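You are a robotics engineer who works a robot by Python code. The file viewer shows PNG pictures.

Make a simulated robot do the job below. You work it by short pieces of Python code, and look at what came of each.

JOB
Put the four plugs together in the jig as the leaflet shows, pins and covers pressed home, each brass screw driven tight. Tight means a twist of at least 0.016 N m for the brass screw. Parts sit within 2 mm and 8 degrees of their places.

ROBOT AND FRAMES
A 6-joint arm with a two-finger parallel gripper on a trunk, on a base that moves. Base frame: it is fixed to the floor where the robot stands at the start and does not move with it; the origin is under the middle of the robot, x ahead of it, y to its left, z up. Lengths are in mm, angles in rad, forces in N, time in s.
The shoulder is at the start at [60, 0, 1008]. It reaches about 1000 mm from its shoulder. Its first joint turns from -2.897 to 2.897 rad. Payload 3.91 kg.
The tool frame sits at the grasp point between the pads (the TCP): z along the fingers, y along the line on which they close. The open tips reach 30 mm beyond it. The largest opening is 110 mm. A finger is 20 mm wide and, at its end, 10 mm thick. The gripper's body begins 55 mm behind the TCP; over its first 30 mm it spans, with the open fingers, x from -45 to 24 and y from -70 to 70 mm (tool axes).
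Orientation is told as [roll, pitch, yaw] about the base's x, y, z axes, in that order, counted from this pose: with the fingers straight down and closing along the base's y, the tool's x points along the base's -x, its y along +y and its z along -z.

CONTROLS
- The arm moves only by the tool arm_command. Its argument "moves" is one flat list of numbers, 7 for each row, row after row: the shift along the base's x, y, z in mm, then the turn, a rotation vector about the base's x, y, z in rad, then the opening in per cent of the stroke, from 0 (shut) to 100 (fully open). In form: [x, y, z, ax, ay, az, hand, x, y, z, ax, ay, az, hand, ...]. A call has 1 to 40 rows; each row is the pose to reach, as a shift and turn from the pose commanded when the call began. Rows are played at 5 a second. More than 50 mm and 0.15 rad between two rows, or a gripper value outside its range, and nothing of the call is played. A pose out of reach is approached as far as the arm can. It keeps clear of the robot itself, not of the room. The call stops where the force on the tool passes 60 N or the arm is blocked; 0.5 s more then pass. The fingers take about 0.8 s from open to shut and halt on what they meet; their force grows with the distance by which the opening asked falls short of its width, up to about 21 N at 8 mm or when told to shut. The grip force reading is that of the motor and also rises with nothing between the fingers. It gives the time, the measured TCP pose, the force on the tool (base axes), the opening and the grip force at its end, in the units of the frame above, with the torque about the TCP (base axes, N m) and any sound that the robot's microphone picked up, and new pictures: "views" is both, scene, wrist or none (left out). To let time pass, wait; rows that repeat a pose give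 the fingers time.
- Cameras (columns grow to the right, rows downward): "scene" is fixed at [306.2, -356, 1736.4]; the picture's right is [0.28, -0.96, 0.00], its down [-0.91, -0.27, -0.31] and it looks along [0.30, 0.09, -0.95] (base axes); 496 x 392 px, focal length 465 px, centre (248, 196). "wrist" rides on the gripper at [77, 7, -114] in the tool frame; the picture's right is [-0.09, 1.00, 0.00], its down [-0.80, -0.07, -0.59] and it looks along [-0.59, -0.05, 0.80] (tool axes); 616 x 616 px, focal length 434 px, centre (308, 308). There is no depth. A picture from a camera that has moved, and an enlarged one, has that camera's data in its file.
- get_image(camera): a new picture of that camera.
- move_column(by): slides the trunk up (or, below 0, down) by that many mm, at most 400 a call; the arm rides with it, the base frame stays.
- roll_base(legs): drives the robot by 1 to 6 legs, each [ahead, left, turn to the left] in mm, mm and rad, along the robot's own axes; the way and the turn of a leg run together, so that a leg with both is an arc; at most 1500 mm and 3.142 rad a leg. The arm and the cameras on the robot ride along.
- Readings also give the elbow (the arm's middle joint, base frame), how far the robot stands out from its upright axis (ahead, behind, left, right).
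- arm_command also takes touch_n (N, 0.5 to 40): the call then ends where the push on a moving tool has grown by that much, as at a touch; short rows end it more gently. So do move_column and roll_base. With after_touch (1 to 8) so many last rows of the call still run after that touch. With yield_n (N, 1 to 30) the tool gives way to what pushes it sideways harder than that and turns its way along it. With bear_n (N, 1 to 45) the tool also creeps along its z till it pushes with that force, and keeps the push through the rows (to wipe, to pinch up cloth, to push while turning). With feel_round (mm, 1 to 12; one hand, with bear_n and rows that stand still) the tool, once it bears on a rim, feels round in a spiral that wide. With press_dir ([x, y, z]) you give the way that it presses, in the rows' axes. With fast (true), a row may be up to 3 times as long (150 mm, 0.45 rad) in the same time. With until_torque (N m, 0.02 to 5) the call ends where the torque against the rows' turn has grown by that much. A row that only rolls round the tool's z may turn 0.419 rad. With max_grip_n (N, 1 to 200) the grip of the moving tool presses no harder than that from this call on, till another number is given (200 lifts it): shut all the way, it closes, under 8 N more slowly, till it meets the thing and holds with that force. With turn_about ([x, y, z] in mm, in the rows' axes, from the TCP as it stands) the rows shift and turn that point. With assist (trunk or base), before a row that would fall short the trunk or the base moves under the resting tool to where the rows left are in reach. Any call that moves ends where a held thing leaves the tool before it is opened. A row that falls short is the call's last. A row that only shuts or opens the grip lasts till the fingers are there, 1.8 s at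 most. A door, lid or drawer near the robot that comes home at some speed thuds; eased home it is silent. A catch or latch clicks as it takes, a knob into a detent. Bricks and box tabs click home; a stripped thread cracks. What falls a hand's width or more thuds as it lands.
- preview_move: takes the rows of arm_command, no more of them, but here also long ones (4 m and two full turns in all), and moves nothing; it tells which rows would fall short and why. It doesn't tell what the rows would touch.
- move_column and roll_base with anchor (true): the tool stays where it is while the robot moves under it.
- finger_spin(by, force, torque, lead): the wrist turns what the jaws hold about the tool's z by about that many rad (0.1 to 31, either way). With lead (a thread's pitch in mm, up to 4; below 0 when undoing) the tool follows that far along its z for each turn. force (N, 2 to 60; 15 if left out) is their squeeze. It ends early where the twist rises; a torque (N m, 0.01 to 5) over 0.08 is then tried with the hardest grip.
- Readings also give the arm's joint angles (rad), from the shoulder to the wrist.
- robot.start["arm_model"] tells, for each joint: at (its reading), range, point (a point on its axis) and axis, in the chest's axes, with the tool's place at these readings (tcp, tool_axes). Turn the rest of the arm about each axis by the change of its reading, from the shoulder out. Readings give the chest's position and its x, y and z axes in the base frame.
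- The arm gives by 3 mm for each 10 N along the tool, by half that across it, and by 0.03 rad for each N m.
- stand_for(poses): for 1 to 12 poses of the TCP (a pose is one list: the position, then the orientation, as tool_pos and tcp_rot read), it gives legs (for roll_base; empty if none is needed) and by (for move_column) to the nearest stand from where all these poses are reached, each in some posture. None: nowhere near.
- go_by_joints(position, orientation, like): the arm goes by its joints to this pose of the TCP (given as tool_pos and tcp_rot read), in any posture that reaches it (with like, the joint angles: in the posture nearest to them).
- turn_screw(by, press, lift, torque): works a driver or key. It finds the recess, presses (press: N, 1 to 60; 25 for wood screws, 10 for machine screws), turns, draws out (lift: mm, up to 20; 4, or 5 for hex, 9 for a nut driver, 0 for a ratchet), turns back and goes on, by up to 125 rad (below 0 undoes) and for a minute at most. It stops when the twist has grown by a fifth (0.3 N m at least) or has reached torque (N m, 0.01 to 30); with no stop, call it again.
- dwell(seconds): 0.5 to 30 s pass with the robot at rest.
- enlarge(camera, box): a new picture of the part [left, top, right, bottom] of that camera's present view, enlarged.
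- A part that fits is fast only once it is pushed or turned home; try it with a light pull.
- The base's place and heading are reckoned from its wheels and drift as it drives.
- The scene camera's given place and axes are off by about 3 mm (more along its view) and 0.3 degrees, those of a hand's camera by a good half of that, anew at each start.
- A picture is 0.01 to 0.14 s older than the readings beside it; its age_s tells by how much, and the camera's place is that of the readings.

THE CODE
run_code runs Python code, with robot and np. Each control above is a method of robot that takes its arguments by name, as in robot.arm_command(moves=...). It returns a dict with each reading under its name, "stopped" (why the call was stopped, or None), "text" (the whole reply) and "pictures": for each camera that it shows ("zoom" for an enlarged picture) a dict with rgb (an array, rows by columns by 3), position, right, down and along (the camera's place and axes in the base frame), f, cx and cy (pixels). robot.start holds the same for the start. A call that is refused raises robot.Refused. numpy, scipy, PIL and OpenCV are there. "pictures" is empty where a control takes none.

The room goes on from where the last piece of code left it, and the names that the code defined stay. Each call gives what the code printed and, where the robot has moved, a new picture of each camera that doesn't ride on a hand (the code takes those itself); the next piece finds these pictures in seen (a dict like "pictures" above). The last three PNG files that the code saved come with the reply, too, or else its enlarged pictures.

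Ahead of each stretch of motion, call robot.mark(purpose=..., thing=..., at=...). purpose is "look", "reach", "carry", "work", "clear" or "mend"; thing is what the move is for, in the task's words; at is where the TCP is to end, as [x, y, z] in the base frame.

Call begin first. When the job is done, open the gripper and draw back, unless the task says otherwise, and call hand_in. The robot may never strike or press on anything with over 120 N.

Request:
begin()

```text
The code runs in /workdir/runs/start0.
time: 0.0
tool_pos: [452.3, 217.3, 943.7]
tcp_rot: [0.0, -0.001, 0.001]
ft_force: [0.3, -0.5, 0.2]
torque: [0.02, -0.04, 0.04]
width: 109.8
grip_force: 0.0
joint angles: [-0.649, 0.546, 0.0, 1.649, 0.0, 0.944, 0.649]
elbow: [202.2, 109.3, 1402.0]
trunk travel left (down, up): [-423.0, 117.0]
robot x, y, heading: [0.5, 0.2, 0.003]
stands out: [503.0, 280.0, 326.0, 280.0]
chest position: [1.1, 1.4, 1007.6]
chest axes: [[1.0, 0.0, -0.0007], [0.0, 1.0, -0.0008], [0.0007, 0.0008, 1.0]]
at 0 s; pictures: scene
```

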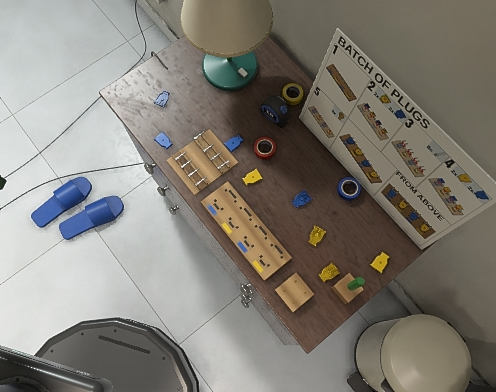

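```python
import json
from PIL import Image
print({k:v for k,v in robot.start.items() if k not in('pictures','text')})
print({k:(v if k!='rgb' else v.shape) for k,v in robot.start['pictures']['scene'].items()})
r=robot.enlarge(camera='scene',box=[295,20,496,255])
Image.fromarray(r['pictures']['zoom']['rgb']).save('leaf.png')
print(r['text'], r['pictures']['zoom']['rgb'].shape)
r=robot.enlarge(camera='scene',box=[140,80,300,240])
Image.fromarray(r['pictures']['zoom']['rgb']).save('a.png')
r=robot.enlarge(camera='scene',box=[240,170,400,330])
Image.fromarray(r['pictures']['zoom']['rgb']).save('b.png')
```

```text
{'stopped': None, 'time': 0.0, 'tool_pos': [452.3, 217.3, 943.7], 'tcp_rot': [0.0, -0.001, 0.001], 'ft_force': [0.3, -0.5, 0.2], 'torque': [0.02, -0.04, 0.04], 'width': 109.8, 'grip_force': 0.0, 'joint angles': [-0.649, 0.546, 0.0, 1.649, 0.0, 0.944, 0.649], 'elbow': [202.2, 109.3, 1402.0], 'trunk travel left (down, up)': [-423.0, 117.0], 'robot x, y, heading': [0.5, 0.2, 0.003], 'stands out': [503.0, 280.0, 326.0, 280.0], 'chest position': [1.1, 1.4, 1007.6], 'chest axes': [[1.0, 0.0, -0.0007], [0.0, 1.0, -0.0008], [0.0007, 0.0008, 1.0]], 'arm_model': {'at': [-0.64979, 0.54699, 0.0, 1.64986, 0.0, 0.94457, 0.64961], 'range': [[-2.86234, 2.86234], [-1.46608, 2.05949], [0.0, 0.0], [0.03491, 2.6529], [-2.86234, 2.86234], [-2.00713, 2.00713], [-3.00197, 3.00197]], 'point': [[59.4, -0.7, -179.8], [59.2, -0.8, 0.2], [112.6, 39.7, 110.4], [203.1, 108.3, 393.6], [254.1, 147.1, 285.7], [451.6, 215.4, 142.4], [451.6, 215.5, 72.4]], 'axis': [[0.0007, 0.0008, -1.0], [-0.6049, 0.7963, 0.0002], [0.0, 0.0, 0.0], [-0.6049, 0.7963, 0.0002], [0.6457, 0.4907, -0.5851], [-0.6049, 0.7963, 0.0002], [0.0008, 0.0008, -1.0]], 'slides': [False, False, False, False, False, False, False], 'tcp':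 [451.7, 215.6, -62.6], 'tool_axes': [[-1.0, -0.0001, -0.0008], [-0.0001, 1.0, 0.0008], [0.0008, 0.0008, -1.0]]}}
{'position': array([ 306.2, -356. , 1736.4]), 'right': array([ 0.2785, -0.9604,  0.    ]), 'down': array([-0.9138, -0.265 , -0.308 ]), 'along': array([ 0.2958,  0.0858, -0.9514]), 'f': 465.0, 'cx': 248.0, 'cy': 196.0, 'age_s': 0.098, 'rgb': (392, 496, 3)}
1.67 times; it has an f, cx and cy of its own (392, 496, 3)
at 0 s; pictures: leaf.png, a.png, b.png
```

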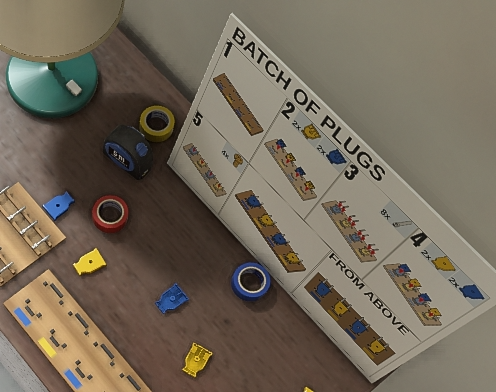

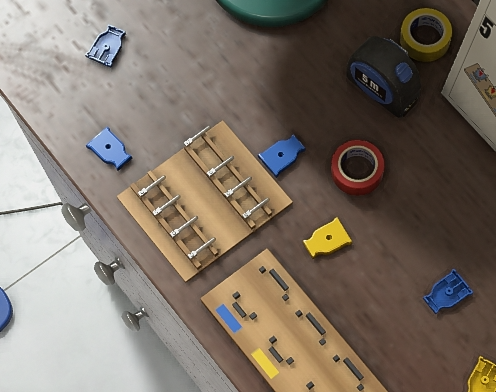

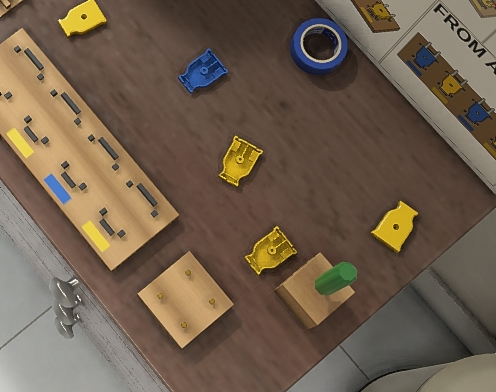

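```python
def zoom(box,name,cam='scene',up=2):
    r=robot.enlarge(camera=cam,box=box)
    p=r['pictures']['zoom']
    im=Image.fromarray(p['rgb'])
    if up!=1: im=im.resize((im.width*up,im.height*up),Image.LANCZOS)
    im.save(name)
    return p
z=zoom([345,70,425,150],'a.png')
z=zoom([390,115,480,215],'b.png')
z=zoom([300,85,390,190],'c.png')
```

```text
at 0 s; pictures: a.png, b.png, c.png
```

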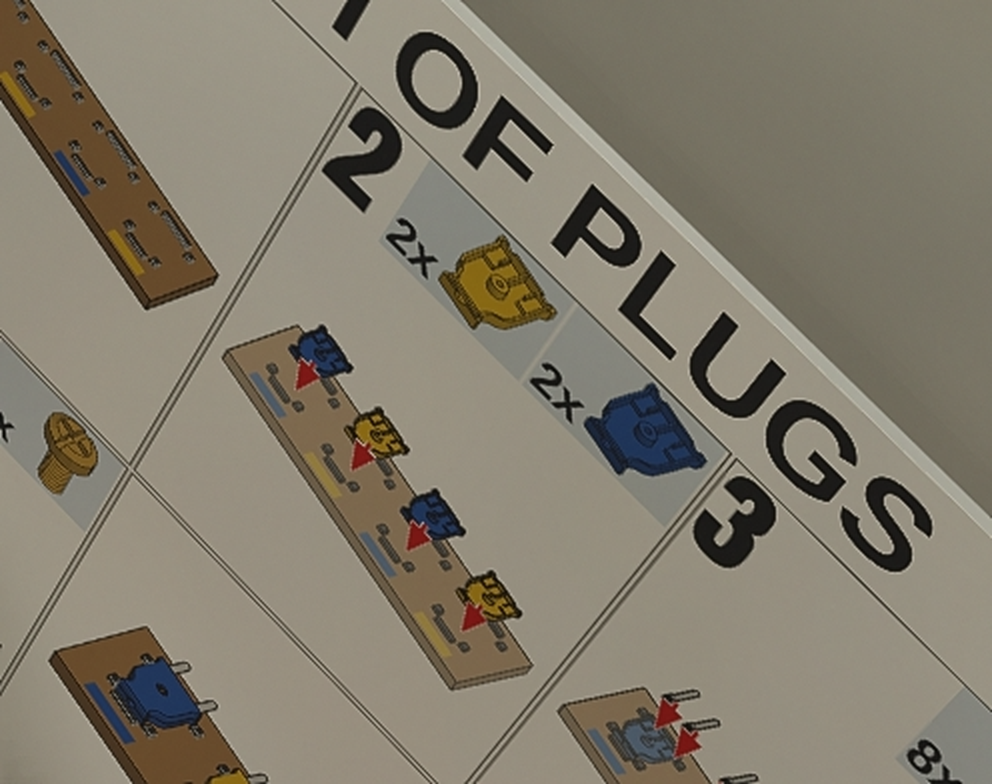

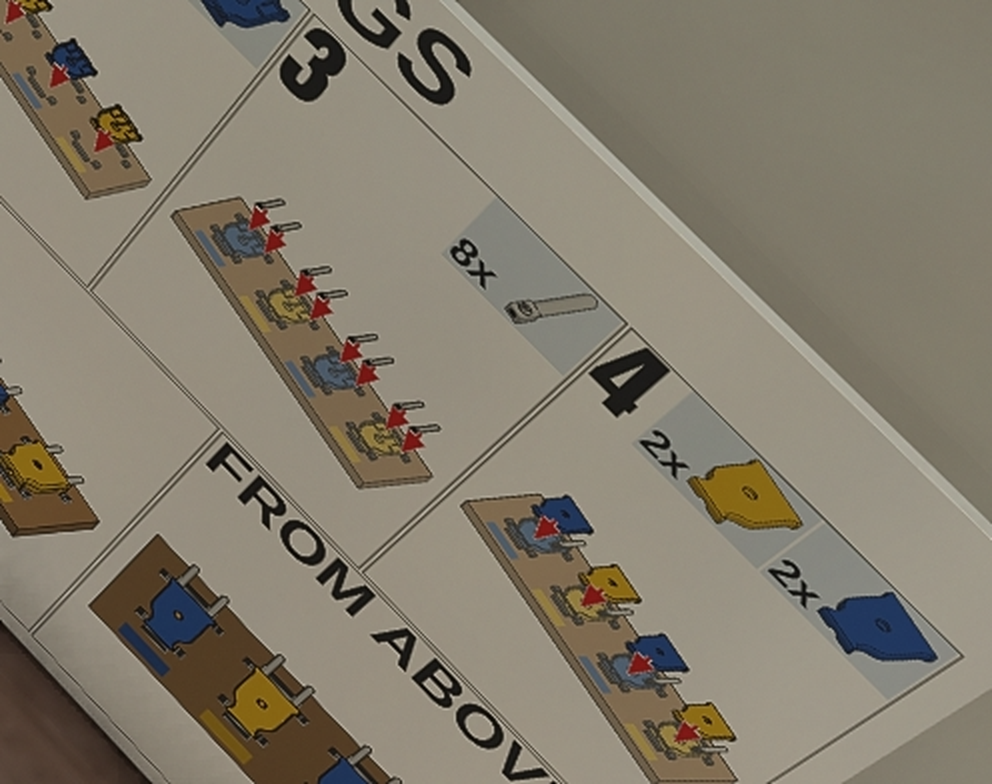

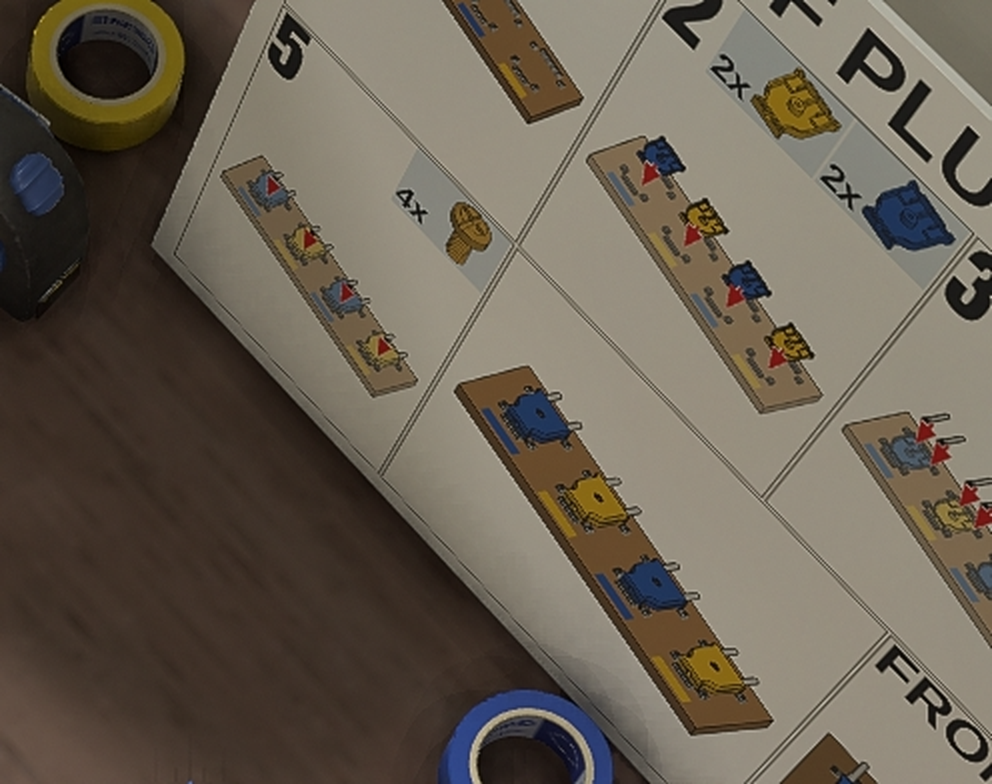

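```python
z=zoom([160,122,243,200],'a.png')
z=zoom([195,175,297,285],'b.png')
z=zoom([270,245,400,320],'c.png')
w=robot.get_image(camera='wrist')
print(w['text'])
```

```text
taken
at 0 s; pictures: a.png, b.png, c.png
```

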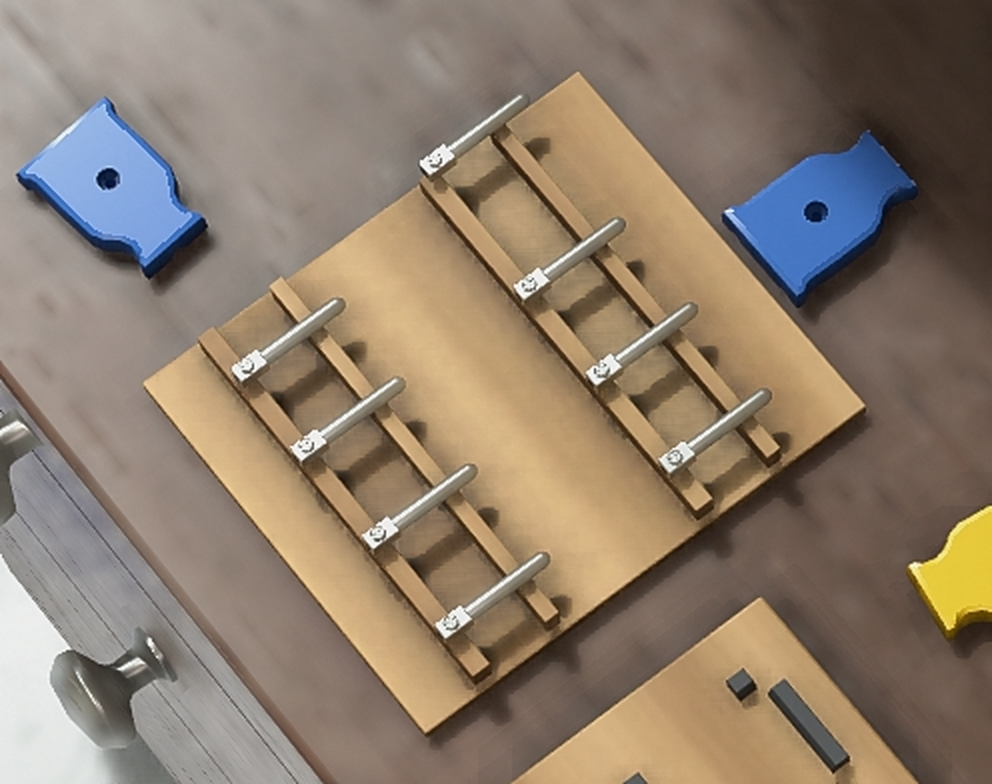

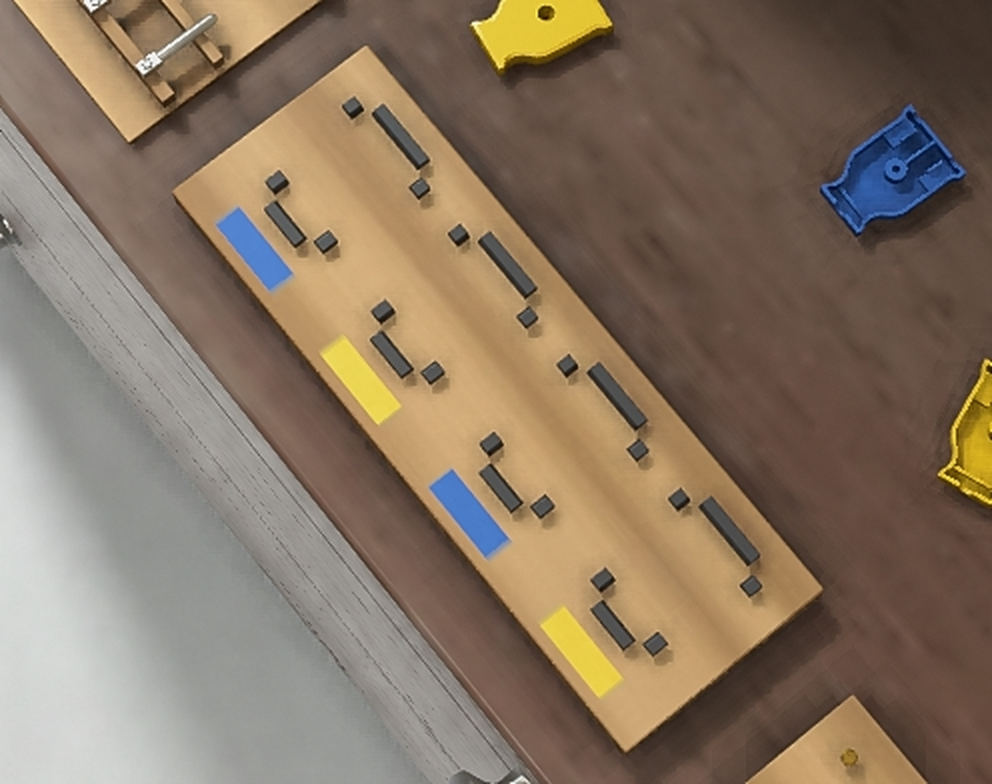

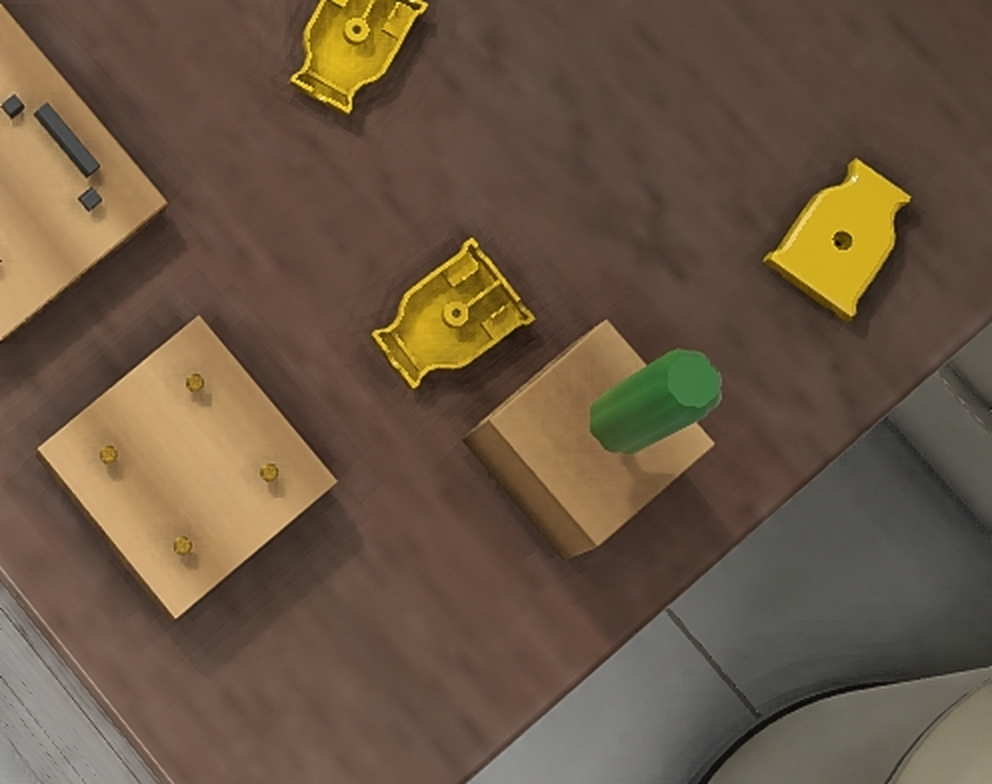

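```python
p=w['pictures']['wrist']
print({k:(v if k!='rgb' else v.shape) for k,v in p.items()})
Image.fromarray(p['rgb']).save('w.png')
z=zoom([360,170,443,240],'a.png')
```

```text
{'position': array([ 376.3,  224.4, 1060.3]), 'right': array([8.820e-02, 9.961e-01, 4.000e-04]), 'down': array([ 0.8014, -0.0712,  0.5939]), 'along': array([ 0.5916, -0.052 , -0.8046]), 'f': 433.9, 'cx': 308.0, 'cy': 308.0, 'age_s': 0.036, 'rgb': (616, 616, 3)}
at 0 s; pictures: w.png, a.png
```

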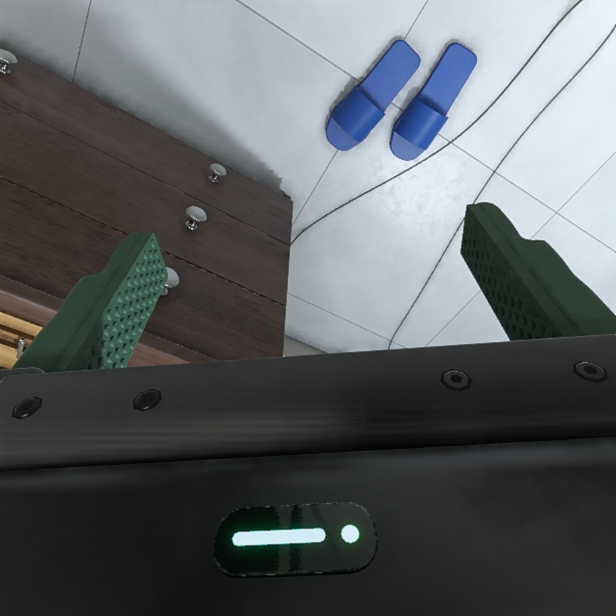

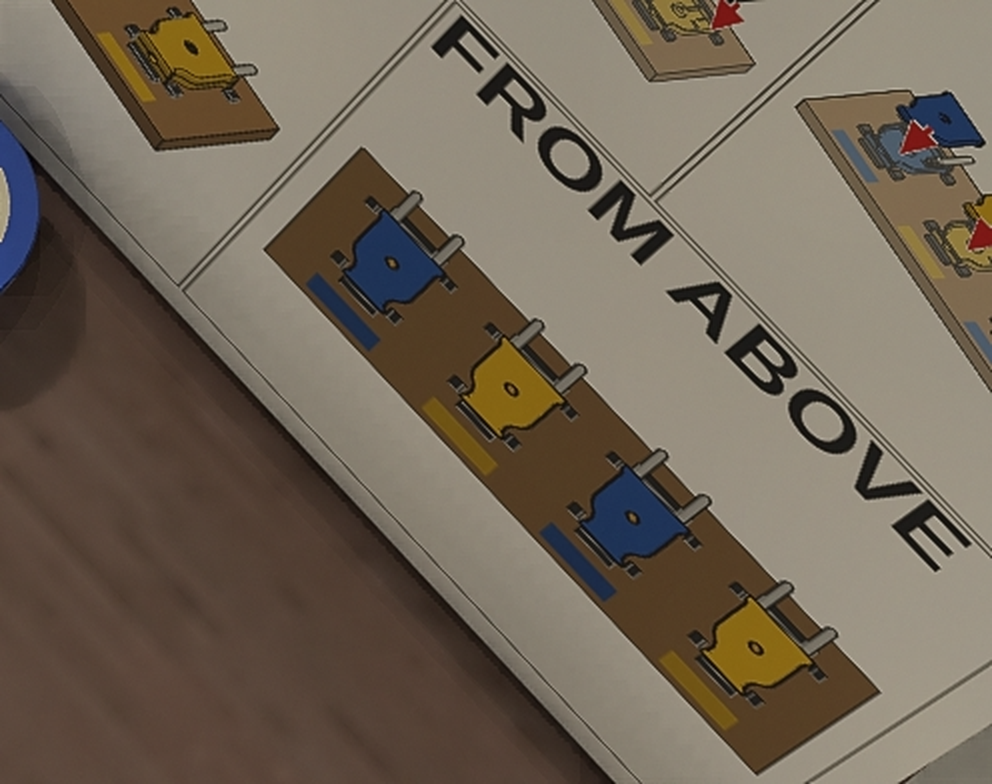

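```python
import cv2, pickle
def ray(p,u,v):
    d=np.array(p['along'])+np.array(p['right'])*(u-p['cx'])/p['f']+np.array(p['down'])*(v-p['cy'])/p['f']
    return d/np.linalg.norm(d)
def onz(p,u,v,z):
    d=ray(p,u,v); o=np.array(p['position']); return o+d*(z-o[2])/d[2]
def proj(p,X):
    X=np.asarray(X,float)-np.array(p['position'])
    a=X@np.array(p['along'])
    return np.stack([p['cx']+p['f']*(X@np.array(p['right']))/a,p['cy']+p['f']*(X@np.array(p['down']))/a],-1)
def tri(obs):
    A=np.zeros((3,3));b=np.zeros(3)
    for p,u,v in obs:
        d=ray(p,u,v);M=np.eye(3)-np.outer(d,d);A+=M;b+=M@np.array(p['position'])
    X=np.linalg.solve(A,b)
    return X,[np.round(proj(p,X)-[u,v],1) for p,u,v in obs]
zw=zoom([0,280,103,383],'a.png',cam='wrist',up=1)
zw2=zoom([130,150,310,330],'b.png',cam='wrist',up=1)
zs=zoom([125,145,208,220],'c.png',up=2)
for q in (zw,zw2,zs): print({k:(v if k!='rgb' else v.shape) for k,v in q.items()})
```

```text
{'position': array([ 376.3,  224.4, 1060.3]), 'right': array([8.820e-02, 9.961e-01, 4.000e-04]), 'down': array([ 0.8014, -0.0712,  0.5939]), 'along': array([ 0.5916, -0.052 , -0.8046]), 'f': 2595.2, 'cx': 1842.0, 'cy': 167.5, 'age_s': 0.036, 'rgb': (616, 616, 3)}
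{'position': array([ 376.3,  224.4, 1060.3]), 'right': array([8.820e-02, 9.961e-01, 4.000e-04]), 'down': array([ 0.8014, -0.0712,  0.5939]), 'along': array([ 0.5916, -0.052 , -0.8046]), 'f': 1485.0, 'cx': 609.2, 'cy': 540.7, 'age_s': 0.036, 'rgb': (616, 616, 3)}
{'position': array([ 306.2, -356. , 1736.4]), 'right': array([ 0.2785, -0.9604,  0.    ]), 'down': array([-0.9138, -0.265 , -0.308 ]), 'along': array([ 0.2958,  0.0858, -0.9514]), 'f': 2430.3, 'cx': 674.0, 'cy': 266.6, 'age_s': 0.098, 'rgb': (392, 496, 3)}
at 0 s; pictures: a.png, b.png, c.png
```

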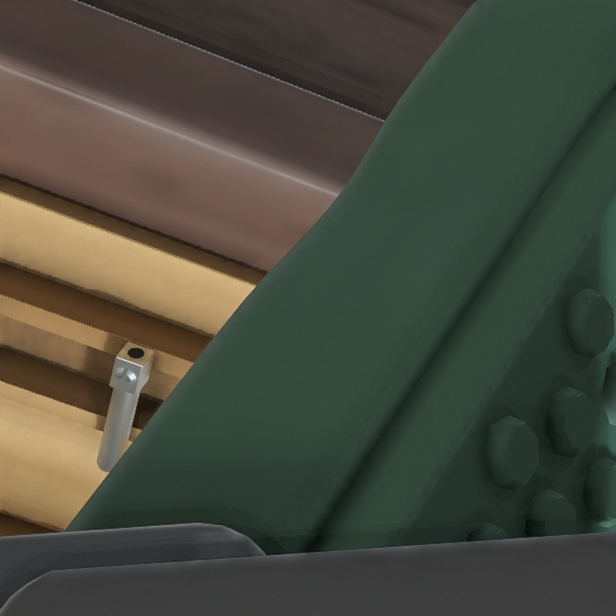

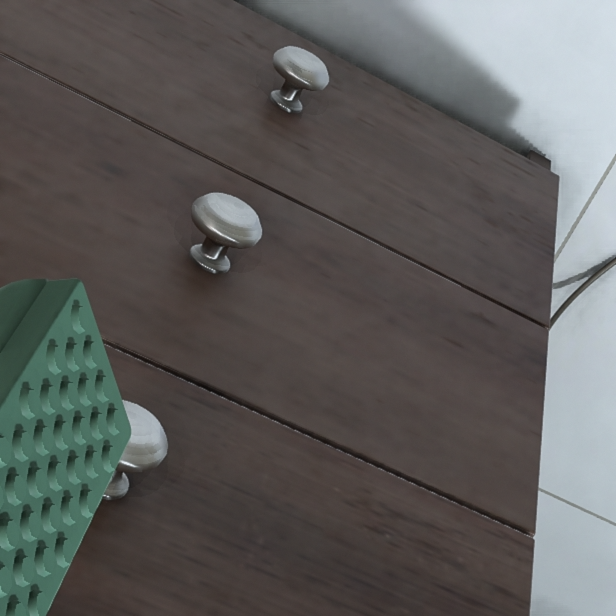

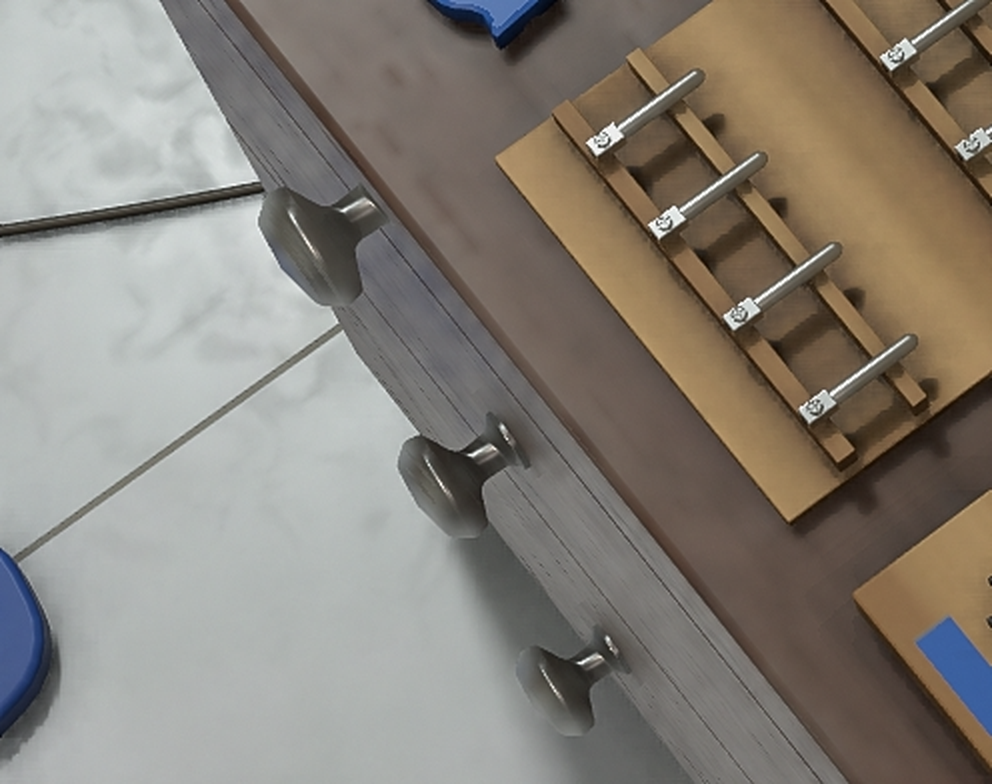

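```python
for uv in [(602,139),(665,223),(739,314),(815,407)]:
    print(tri([(zw,126,377),(zs,uv[0]/2,uv[1]/2)]))
print(tri([(zw2,225,220),(zs,440/2,488/2)]))
print(tri([(zw2,300,68),(zs,552/2,692/2)]))
print(tri([(zw2,135,435),(zs,305/2,248/2)]))
```

```text
(array([648.27850977, -85.34515835, 733.79119495]), [array([35.8, 62.6]), array([ 1.9, 26.9])])
(array([647.61681629, -97.67679684, 720.06979896]), [array([ 6.8, 10.9]), array([0.4, 4.8])])
(array([ 647.25791249, -112.2637173 ,  704.62354441]), [array([-26.8, -42.4]), array([ -1.9, -19.2])])
(array([ 646.49806467, -127.50469867,  689.32015031]), [array([-63.6, -93.7]), array([ -4.9, -43.6])])
(array([656.99011804,  18.42453345, 406.02799289]), [array([2.6, 6.1]), array([-0.1,  5.2])])
(array([656.14736108,  18.84579295, 195.97824394]), [array([1.8, 5.2]), array([-0.5,  4.6])])
(array([660.61101203,  21.30817515, 588.29054674]), [array([2.5, 4.6]), array([0.3, 3.8])])
at 0 s; pictures: none, as the robot has not moved
```

```python
def zoomp(cam,box):
    return robot.enlarge(camera=cam,box=[float(b) for b in box])['pictures']['zoom']
def rect(p,c,z,ang,w,h,s):
    # top view centred on c; picture up = direction ang; s px per mm
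    a=np.array([np.cos(ang),np.sin(ang)]); r=np.array([np.sin(ang),-np.cos(ang)])
    U,V=np.meshgrid((np.arange(int(w*s))+.5)/s-w/2,(np.arange(int(h*s))+.5)/s-h/2)
    X=np.stack([c[0]+U*r[0]-V*a[0],c[1]+U*r[1]-V*a[1],np.full_like(U,z)],-1)
    uv=proj(p,X).astype(np.float32)-0.5
    im=cv2.remap(p['rgb'],uv[...,0],uv[...,1],cv2.INTER_CUBIC)
    m=(uv[...,0]>=1)&(uv[...,0]<p['rgb'].shape[1]-2)&(uv[...,1]>=1)&(uv[...,1]<p['rgb'].shape[0]-2)
    return im,m
tiles=[]
for x0 in range(120,400,70):
    for y0 in range(70,320,55):
        tiles.append(zoomp('scene',[x0,y0,x0+83,y0+65.5]))
def mosaic(tiles,c,z,ang,w,h,s):
    out=None
    for t in tiles:
        im,m=rect(t,c,z,ang,w,h,s)
        if out is None: out=np.zeros_like(im)
        out[m]=im[m]
    return out
S0=robot.start['pictures']['scene']
jz=zoomp('scene',[195,175,297,285])
J=[onz(jz,u/2,v/2,710) for u,v in [(173,192),(365,46),(823,590),(625,752)]]
print(np.round(J,1), [np.linalg.norm(J[i]-J[(i+1)%4]) for i in range(4)])
d=J[1]-J[0]+J[2]-J[3]; print(np.arctan2(d[1],d[0])); d=J[0]-J[3]+J[1]-J[2]; print(np.arctan2(d[1],d[0])-np.pi/2)
A0=np.arctan2(d[1],d[0])-np.pi/2
im=mosaic(tiles,[620,-300],705,A0,760,420,2)
Image.fromarray(im).save('a.png')
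```

```text
[[ 581.  -162.5  710. ]
 [ 646.4 -207.6  710. ]
 [ 513.7 -397.4  710. ]
 [ 448.2 -351.6  710. ]] [np.float64(79.47608622772087), np.float64(231.60779142982392), np.float64(80.02846433994083), np.float64(231.07475750631212)]
-0.6072448784917422
-0.6111701537602029
at 0 s; pictures: a.png
```

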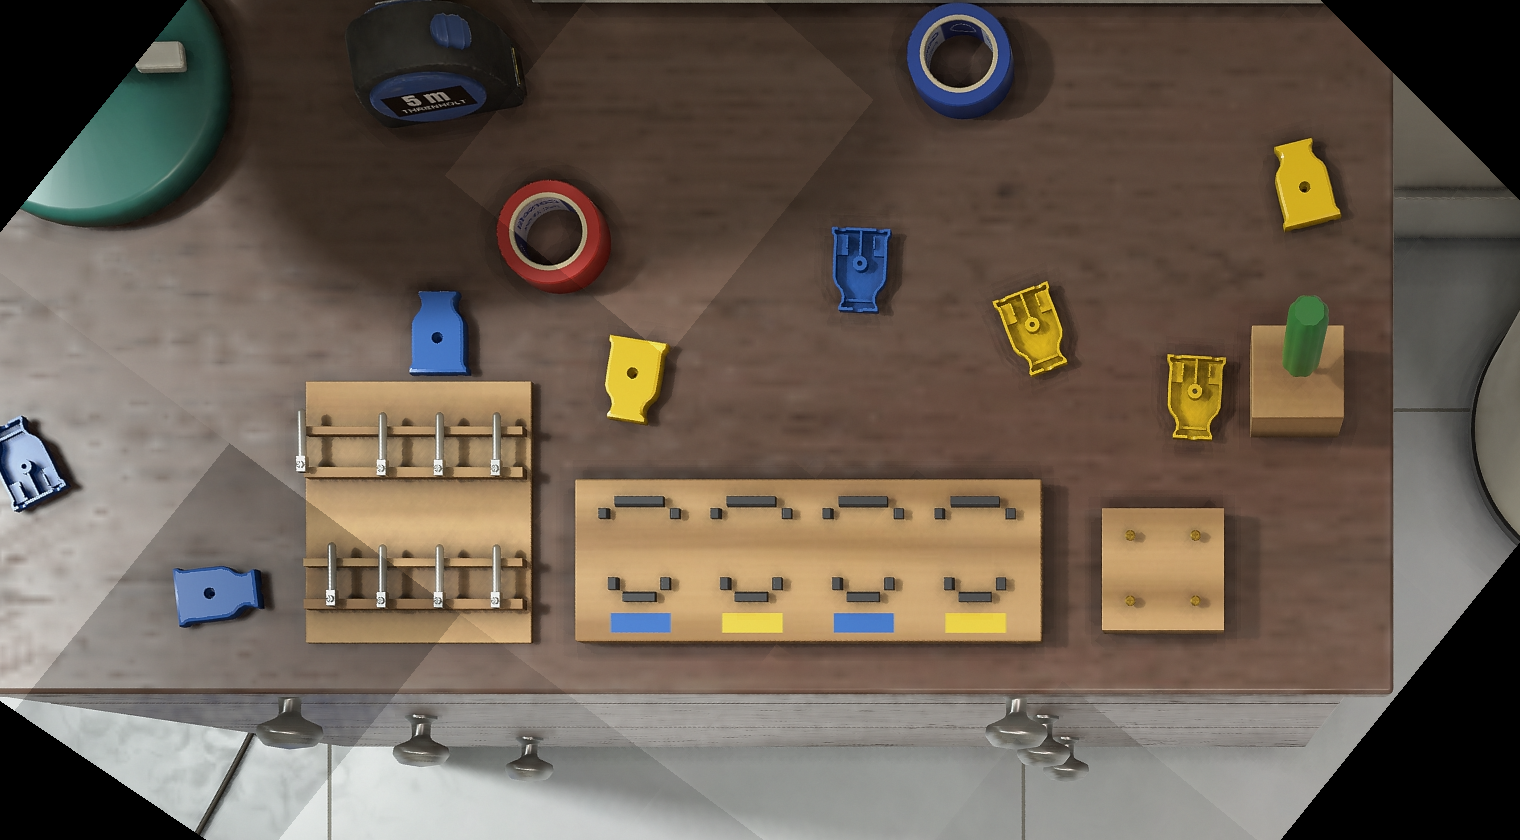

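```python
from scipy.spatial.transform import Rotation as Rot
R0=np.diag([-1.,1,-1])
def Rtool(rpy): return Rot.from_euler('xyz',rpy).as_matrix()@R0
def intool(p,st):
    R=Rtool(st['tcp_rot']); q=dict(p)
    q['position']=R.T@(np.array(p['position'])-np.array(st['tool_pos']))
    for k in('right','down','along'): q[k]=R.T@np.array(p[k])
    return q
st=robot.start
pt=intool(w['pictures']['wrist'],st)
print({k:np.round(pt[k],4) for k in('position','right','down','along')})
fl=zoomp('wrist',[0,200,190,390]); fr=zoomp('wrist',[430,180,616,366])
Image.fromarray(np.hstack([fl['rgb'],fr['rgb']])).save('a.png')
def rectplane(p,O,eu,ev,w,h,s):
    U,V=np.meshgrid((np.arange(int(w*s))+.5)/s-w/2,(np.arange(int(h*s))+.5)/s-h/2)
    X=np.array(O)+U[...,None]*np.array(eu)+V[...,None]*np.array(ev)
    uv=proj(p,X).astype(np.float32)-0.5
    return cv2.remap(p['rgb'],uv[...,0],uv[...,1],cv2.INTER_CUBIC)
def grid(im,s,step=10,col=(255,0,0)):
    im=im.copy();h,w=im.shape[:2];o=im.copy()
    for k in range(-50,51):
        x=int(round(w/2+k*step*s));y=int(round(h/2+k*step*s))
        cv2.line(o,(x,0),(x,h),col if k else (255,255,0),1);cv2.line(o,(0,y),(w,y),col if k else (255,255,0),1)
    return cv2.addWeighted(im,.55,o,.45,0)
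a=rectplane(intool(fl,st),[0,-54.9,0],[1,0,0],[0,0,1],60,90,8)
b=rectplane(intool(fr,st),[0,54.9,0],[1,0,0],[0,0,1],60,90,8)
Image.fromarray(np.hstack([grid(a,8),grid(b,8)])).save('b.png')
```

```text
{'position': array([  75.8762,    7.176 , -116.6759]), 'right': array([-8.92e-02,  9.96e-01, -3.00e-04]), 'down': array([-0.8019, -0.072 , -0.5931]), 'along': array([-0.5907, -0.0526,  0.8052])}
at 0 s; pictures: a.png, b.png
```

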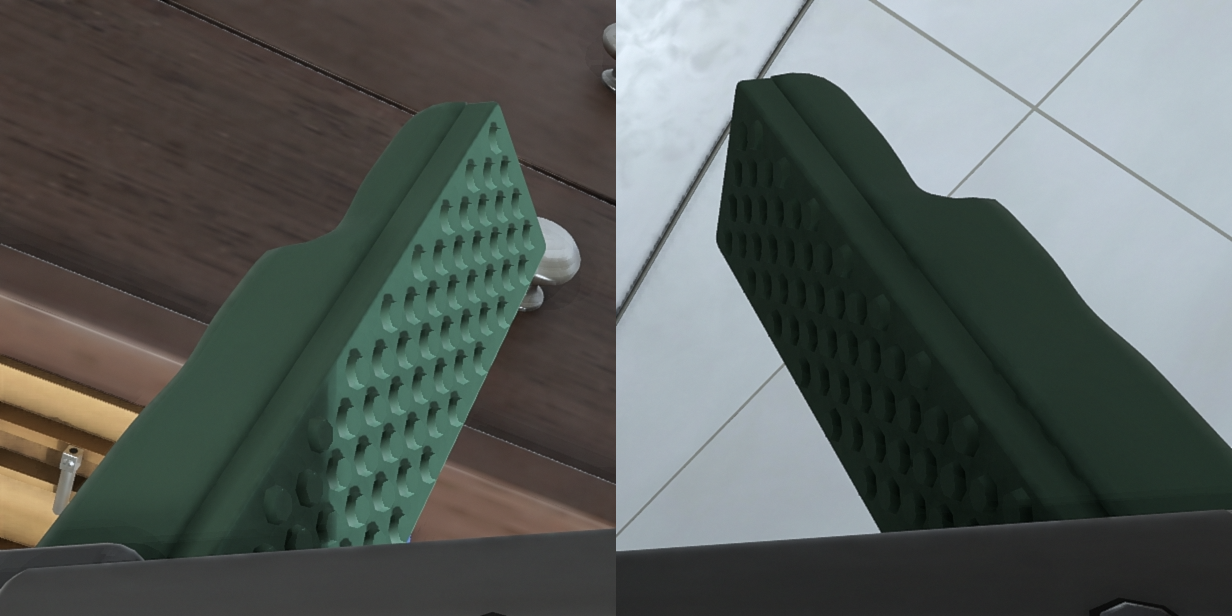

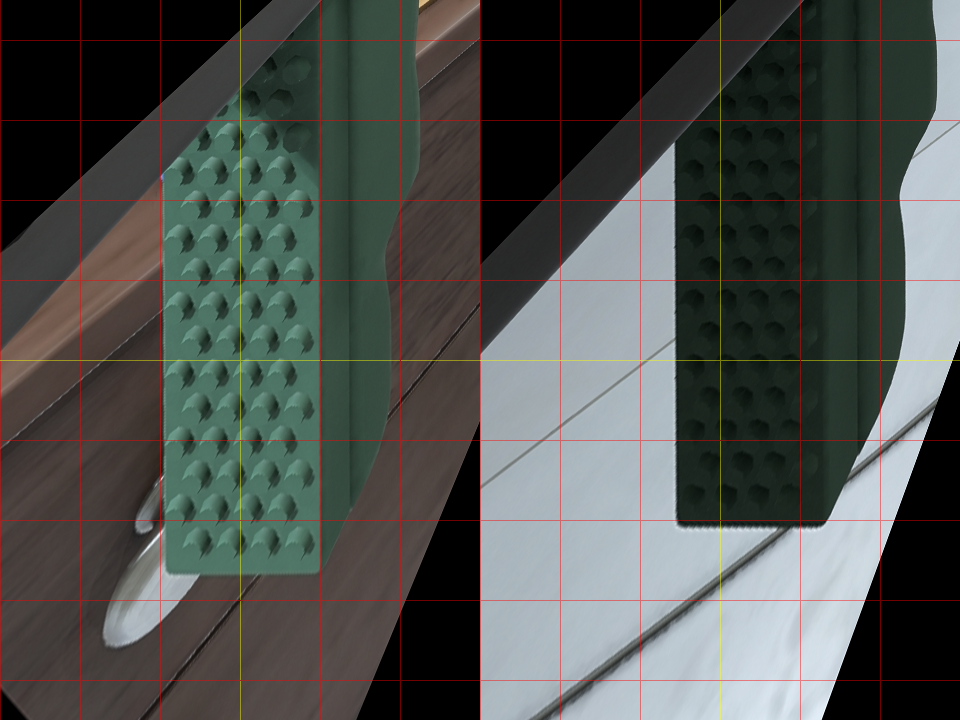

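```python
av=np.array([np.cos(A0),np.sin(A0),0]); rv=np.array([np.sin(A0),-np.cos(A0),0]); ez=np.array([0,0,1.])
def m2w(u,v,z=705):
    X=np.array([620,-300,705.])+rv*(u-760)/2+av*(420-v)/2
    o=S0['position']; return o+(X-o)*(z-o[2])/(705-o[2])
parts={'bA':(24,466),'bB':(860,263),'yA':(1032,324),'yB':(1195,391),'cbA':(209,594),'cbB':(437,337),'cyA':(632,372),'cyB':(1304,187)}
ims=[]
for k,uv in parts.items():
    X=m2w(*uv); print(k,np.round(X,1))
    u,v=proj(S0,X); t=zoomp('scene',[u-25,v-20,u+25,v+20])
    ims.append(grid(rect(t,X,705,A0,60,60,6)[0],6))
Image.fromarray(np.vstack([np.hstack(ims[:4]),np.hstack(ims[4:])])).save('a.png')
X=m2w(640,549,710);print(X)
u,v=proj(S0,X); t=zoomp('scene',[u-25,v-20,u+25,v+20])
Image.fromarray(t['rgb']).resize((992,784),Image.LANCZOS).save('b.png')
print(robot.stand_for(poses=[[812,15,730,0,0,-0.2],[600,-210,740,0,0,2.53],[600,-210,740,0,0,-0.61],[570,-590,730,0,0,-0.4],[490,-525,900,0,0,-0.61],[440,-420,740,0,0,-0.61]]))
```

```text
bA [812.3  14.6 705. ]
bB [ 655.6 -386.   705. ]
yA [ 581.3 -438.9  705. ]
yB [ 507.1 -486.4  705. ]
cbA [706.8 -24.4 705. ]
cbB [ 746.7 -191.5  705. ]
cyA [ 676.4 -261.4  705. ]
cyB [ 559.3 -589.6  705. ]
[ 600.17348605 -214.53869834  710.        ]
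{'stopped': None, 'text': 'legs: [[150.0, -75.0, 0.0]]\nby: 0.0', 'legs': [[150.0, -75.0, 0.0]], 'by': 0.0, 'pictures': {}}
at 0 s; pictures: scene, a.png, b.png
```

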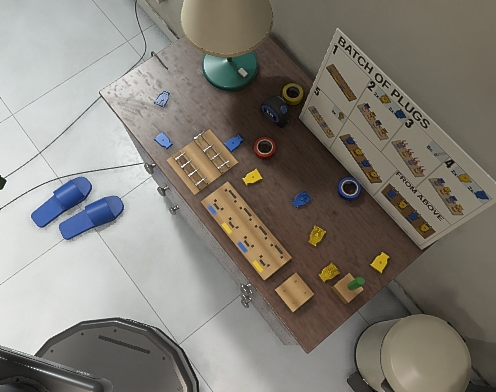

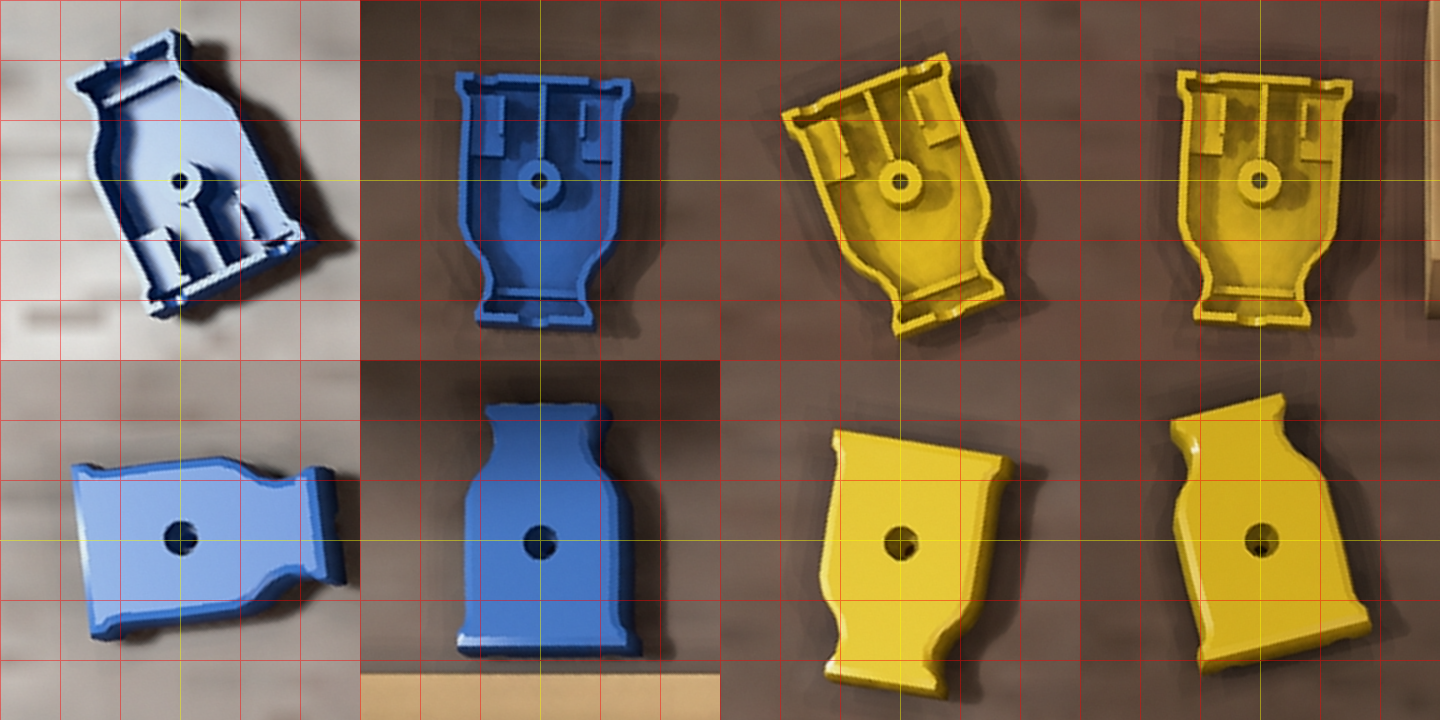

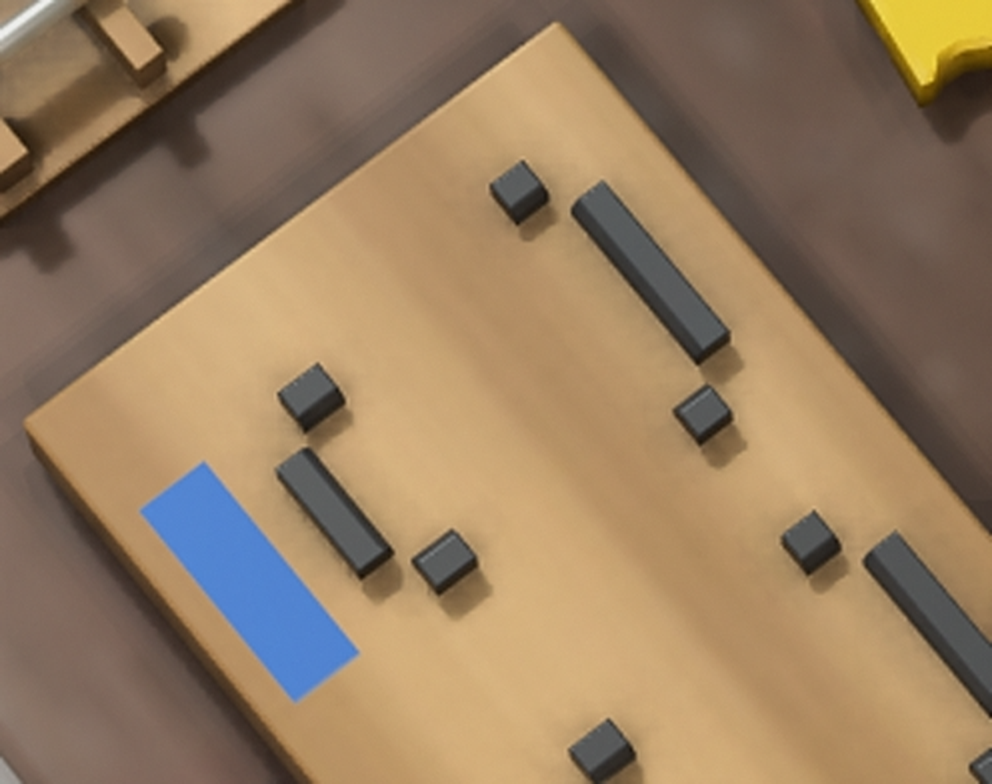

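```python
tests={'bA':[812,15,730,0,0,-0.2],'bAup':[812,15,800,0,0,-0.2],'j1rev':[600,-210,740,0,0,2.53],'j1':[600,-210,740,0,0,-0.61],'cyB':[560,-590,730,0,0,-0.4],'sd':[490,-525,900,0,0,-0.61],'sd2':[490,-525,980,0,0,-0.61],'scr':[440,-420,740,0,0,-0.61],'cbB':[747,-191,730,0,0,-0.61],'pin':[740,-110,750,0,0,-0.61]}
for k,v in tests.items(): print(k,robot.stand_for(poses=[v])['text'].replace('\n',' '))
d=np.array([812,15,730])-np.array(robot.start['tool_pos'])
print(robot.preview_move(moves=[*d,0,0,-0.2,40])['text'])
d=np.array([560,-590,730])-np.array(robot.start['tool_pos'])
print(robot.preview_move(moves=[*d,0,0,-0.4,40])['text'])
```

```text
bA legs: [[150.0, 0.0, 0.0]] by: 0.0
bAup legs: [[150.0, 0.0, 0.0]] by: 0.0
j1rev legs: [] by: 0.0
j1 legs: [] by: 0.0
cyB legs: [[75.0, -150.0, 0.0]] by: 0.0
sd legs: [[0.0, -75.0, 0.0]] by: 0.0
sd2 legs: [[75.0, -75.0, 0.0]] by: 0.0
scr legs: [] by: 0.0
cbB legs: [[75.0, -75.0, 0.0]] by: 0.0
pin legs: [[75.0, 0.0, 0.0]] by: 0.0
every row is in reach
every row is in reach
at 0 s; pictures: scene
```

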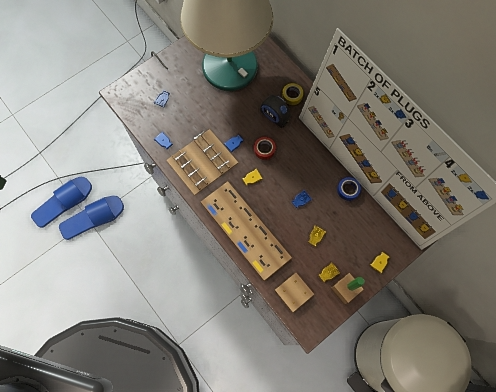

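```python
ST=dict(robot.start); GRIP=100.
LOG=[]
def upd(r,show=True):
    global ST
    ST=r
    if show: print('t',r['time'],'pos',r['tool_pos'],'rot',r['tcp_rot'],'F',r['ft_force'],'w',r['width'],'g',r['grip_force'],'stop',r['stopped'],{k:v for k,v in r.items() if 'sound' in k or 'heard' in k or 'mean' in k})
    return r
def pos(): return np.array(ST['tool_pos'],float)
def rot(): return Rot.from_euler('xyz',ST['tcp_rot'])
def Ry(yaw,pitch=0,roll=0): return Rot.from_euler('xyz',[roll,pitch,yaw])
def pct(wmm): return float(np.clip(wmm/1.1,0,100))
def path_rows(way,yaw=None,R=None,grip=None,step=42,rstep=0.135,turn=(0,1),gspan=(0,1),rv_=None,blend=25,nmin=1):
    # way: absolute points; corners are rounded; the turn and the grip run along the way
    P=[pos()]+[np.array(q,float) for q in way]
    pts=[P[0]]
    for i in range(1,len(P)-1):
        a,b,c=P[i-1],P[i],P[i+1]
        k1=min(blend,np.linalg.norm(b-a)*.5);k2=min(blend,np.linalg.norm(c-b)*.5)
        p0=b+(a-b)/max(np.linalg.norm(a-b),1e-9)*k1;p2=b+(c-b)/max(np.linalg.norm(c-b),1e-9)*k2
        for t in np.linspace(0,1,9): pts.append((1-t)**2*p0+2*t*(1-t)*b+t*t*p2)
    pts.append(P[-1]);pts=np.array(pts)
    s=np.r_[0,np.cumsum(np.linalg.norm(np.diff(pts,axis=0),axis=1))];L=s[-1]
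    if rv_ is None:
        if yaw is not None: R=Ry(yaw)
        rv_=np.zeros(3) if R is None else (R*rot().inv()).as_rotvec()
    g1=GRIP if grip is None else grip
    n=nmin
    while True:
        t=np.arange(n+1)/n
        e=0.55*t+0.45*(3*t*t-2*t**3)
        X=np.stack([np.interp(e*L,s,pts[:,k]) for k in range(3)],1)
        f=np.clip((t-turn[0])/(turn[1]-turn[0]),0,1); f=0.7*f+0.3*(3*f*f-2*f**3)
        if np.linalg.norm(np.diff(X,axis=0),axis=1).max()<=step and np.diff(f).max()*np.linalg.norm(rv_)<=rstep: break
        n+=1
    gf=np.clip((t-gspan[0])/(gspan[1]-gspan[0]),0,1)
    return [[*(X[i]-P[0]),*(f[i]*rv_),GRIP+(g1-GRIP)*gf[i]] for i in range(1,n+1)]
def play(rows,show=True,**kw):
    global GRIP
    r=robot.arm_command(moves=[float(x) for row in rows for x in row],**kw)
    GRIP=rows[-1][6]
    return upd(r,show)
def go(way,hold=0,kw={},**k):
    rows=path_rows(way,**k); rows+= [rows[-1]]*hold
    assert len(rows)<=40,len(rows)
    return play(rows,**kw)
def mark(p,t,at): robot.mark(purpose=p,thing=t,at=[float(x) for x in at])
hA=A0-np.radians(157)+np.pi
hov=m2w(24,466)+[0,0,85]
mark('reach','blue base',hov)
r=upd(robot.roll_base(legs=[[105,-105,0]]))
print(r['text'])
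r=go([hov+[-90,25,45],hov],yaw=hA,grip=pct(48),blend=60)
print(r['text'])
w=robot.get_image(camera='wrist')['pictures']['wrist']
Image.fromarray(w['rgb']).save('w.png')
print(intool(w,ST)['position'])
```

```text
t 1.7 pos [558.9, 109.7, 943.7] rot [-0.001, 0.001, 0.001] F [-0.7, -0.9, 0.2] w 109.8 g 0.1 stop None {}
time: 1.7
tool_pos: [558.9, 109.7, 943.7]
tcp_rot: [-0.001, 0.001, 0.001]
ft_force: [-0.7, -0.9, 0.2]
torque: [0.02, 0.06, 0.02]
width: 109.8
grip_force: 0.1
joint angles: [-0.649, 0.548, 0.0, 1.649, 0.0, 0.946, 0.649]
elbow: [309.2, 2.5, 1399.5]
trunk travel left (down, up): [-423.0, 117.0]
robot x, y, heading: [101.6, -108.6, -0.001]
stands out: [504.0, 280.0, 327.0, 280.0]
chest position: [105.9, -106.6, 1009.0]
chest axes: [[1.0, -0.0004, -0.0009], [0.0004, 1.0, -0.0008], [0.0009, 0.0008, 1.0]]
t 4.6 pos [810.6, 14.6, 790.4] rot [-0.003, 0.001, -0.208] F [0.5, -0.9, -0.2] w 48.6 g 0.1 stop None {}
time: 4.6
tool_pos: [810.6, 14.6, 790.4]
tcp_rot: [-0.003, 0.001, -0.208]
ft_force: [0.5, -0.9, -0.2]
torque: [0.01, -0.01, -0.01]
width: 48.6
grip_force: 0.1
joint angles: [-0.286, 1.152, 0.0, 0.974, 0.0, 1.018, 0.494]
elbow: [521.4, -4.7, 1228.6]
joints allow a turn about the tool's z of: [2.443, -3.491]
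trunk travel left (down, up): [-423.0, 117.0]
robot x, y, heading: [101.7, -108.7, -0.001]
stands out: [753.0, 280.0, 280.0, 280.0]
chest position: [107.0, -106.9, 1007.4]
chest axes: [[1.0, -0.0003, -0.0019], [0.0003, 1.0, -0.0006], [0.0019, 0.0006, 1.0]]
[  77.00638791    6.11639787 -114.84191699]
at 5 s; pictures: scene, w.png
```

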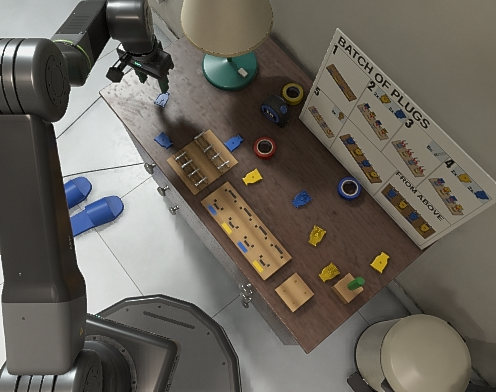

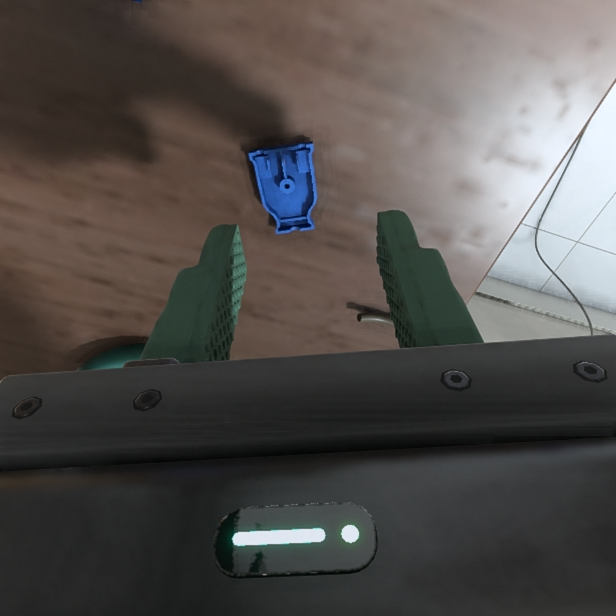

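```python
V={}
def zc(u,v,half=52): 
    u=np.clip(u,half,616-half);v=np.clip(v,half,616-half)
    return zoomp('wrist',[u-half,v-half,u+half,v+half])
z1=zc(284,188); f1=zc(235,250); f2=zc(385,240)
V['bA1']=(z1,dict(ST))
Image.fromarray(z1['rgb']).resize((1232,1232),Image.LANCZOS).save('a.png')
Image.fromarray(np.hstack([f1['rgb'],f2['rgb']])).save('b.png')
print({k:v for k,v in z1.items() if k!='rgb'})
pt=intool(w,ST);print({k:np.round(pt[k],4) for k in('position','right','down','along')})
for i in range(3):
    q=robot.get_image(camera='wrist'); print(q['pictures']['wrist']['position'],q['pictures']['wrist']['along'],list(q.keys()))
```

```text
{'position': array([736.7,  36.8, 905.3]), 'right': array([ 0.2919,  0.9564, -0.0011]), 'down': array([ 0.7705, -0.2344,  0.5928]), 'along': array([ 0.5667, -0.1739, -0.8054]), 'f': 2570.2, 'cx': 450.2, 'cy': 1018.8, 'age_s': 0.03}
{'position': array([  77.0064,    6.1164, -114.8419]), 'right': array([-0.0881,  0.9961, -0.002 ]), 'down': array([-0.8017, -0.072 , -0.5934]), 'along': array([-0.5912, -0.0507,  0.805 ])}
[736.7  36.8 905.3] [ 0.5667 -0.1739 -0.8054] ['stopped', 'text', 'taken', 'pictures']
[736.7  36.8 905.3] [ 0.5667 -0.1739 -0.8054] ['stopped', 'text', 'taken', 'pictures']
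[736.7  36.8 905.3] [ 0.5667 -0.1739 -0.8054] ['stopped', 'text', 'taken', 'pictures']
at 5 s; pictures: a.png, b.png
```

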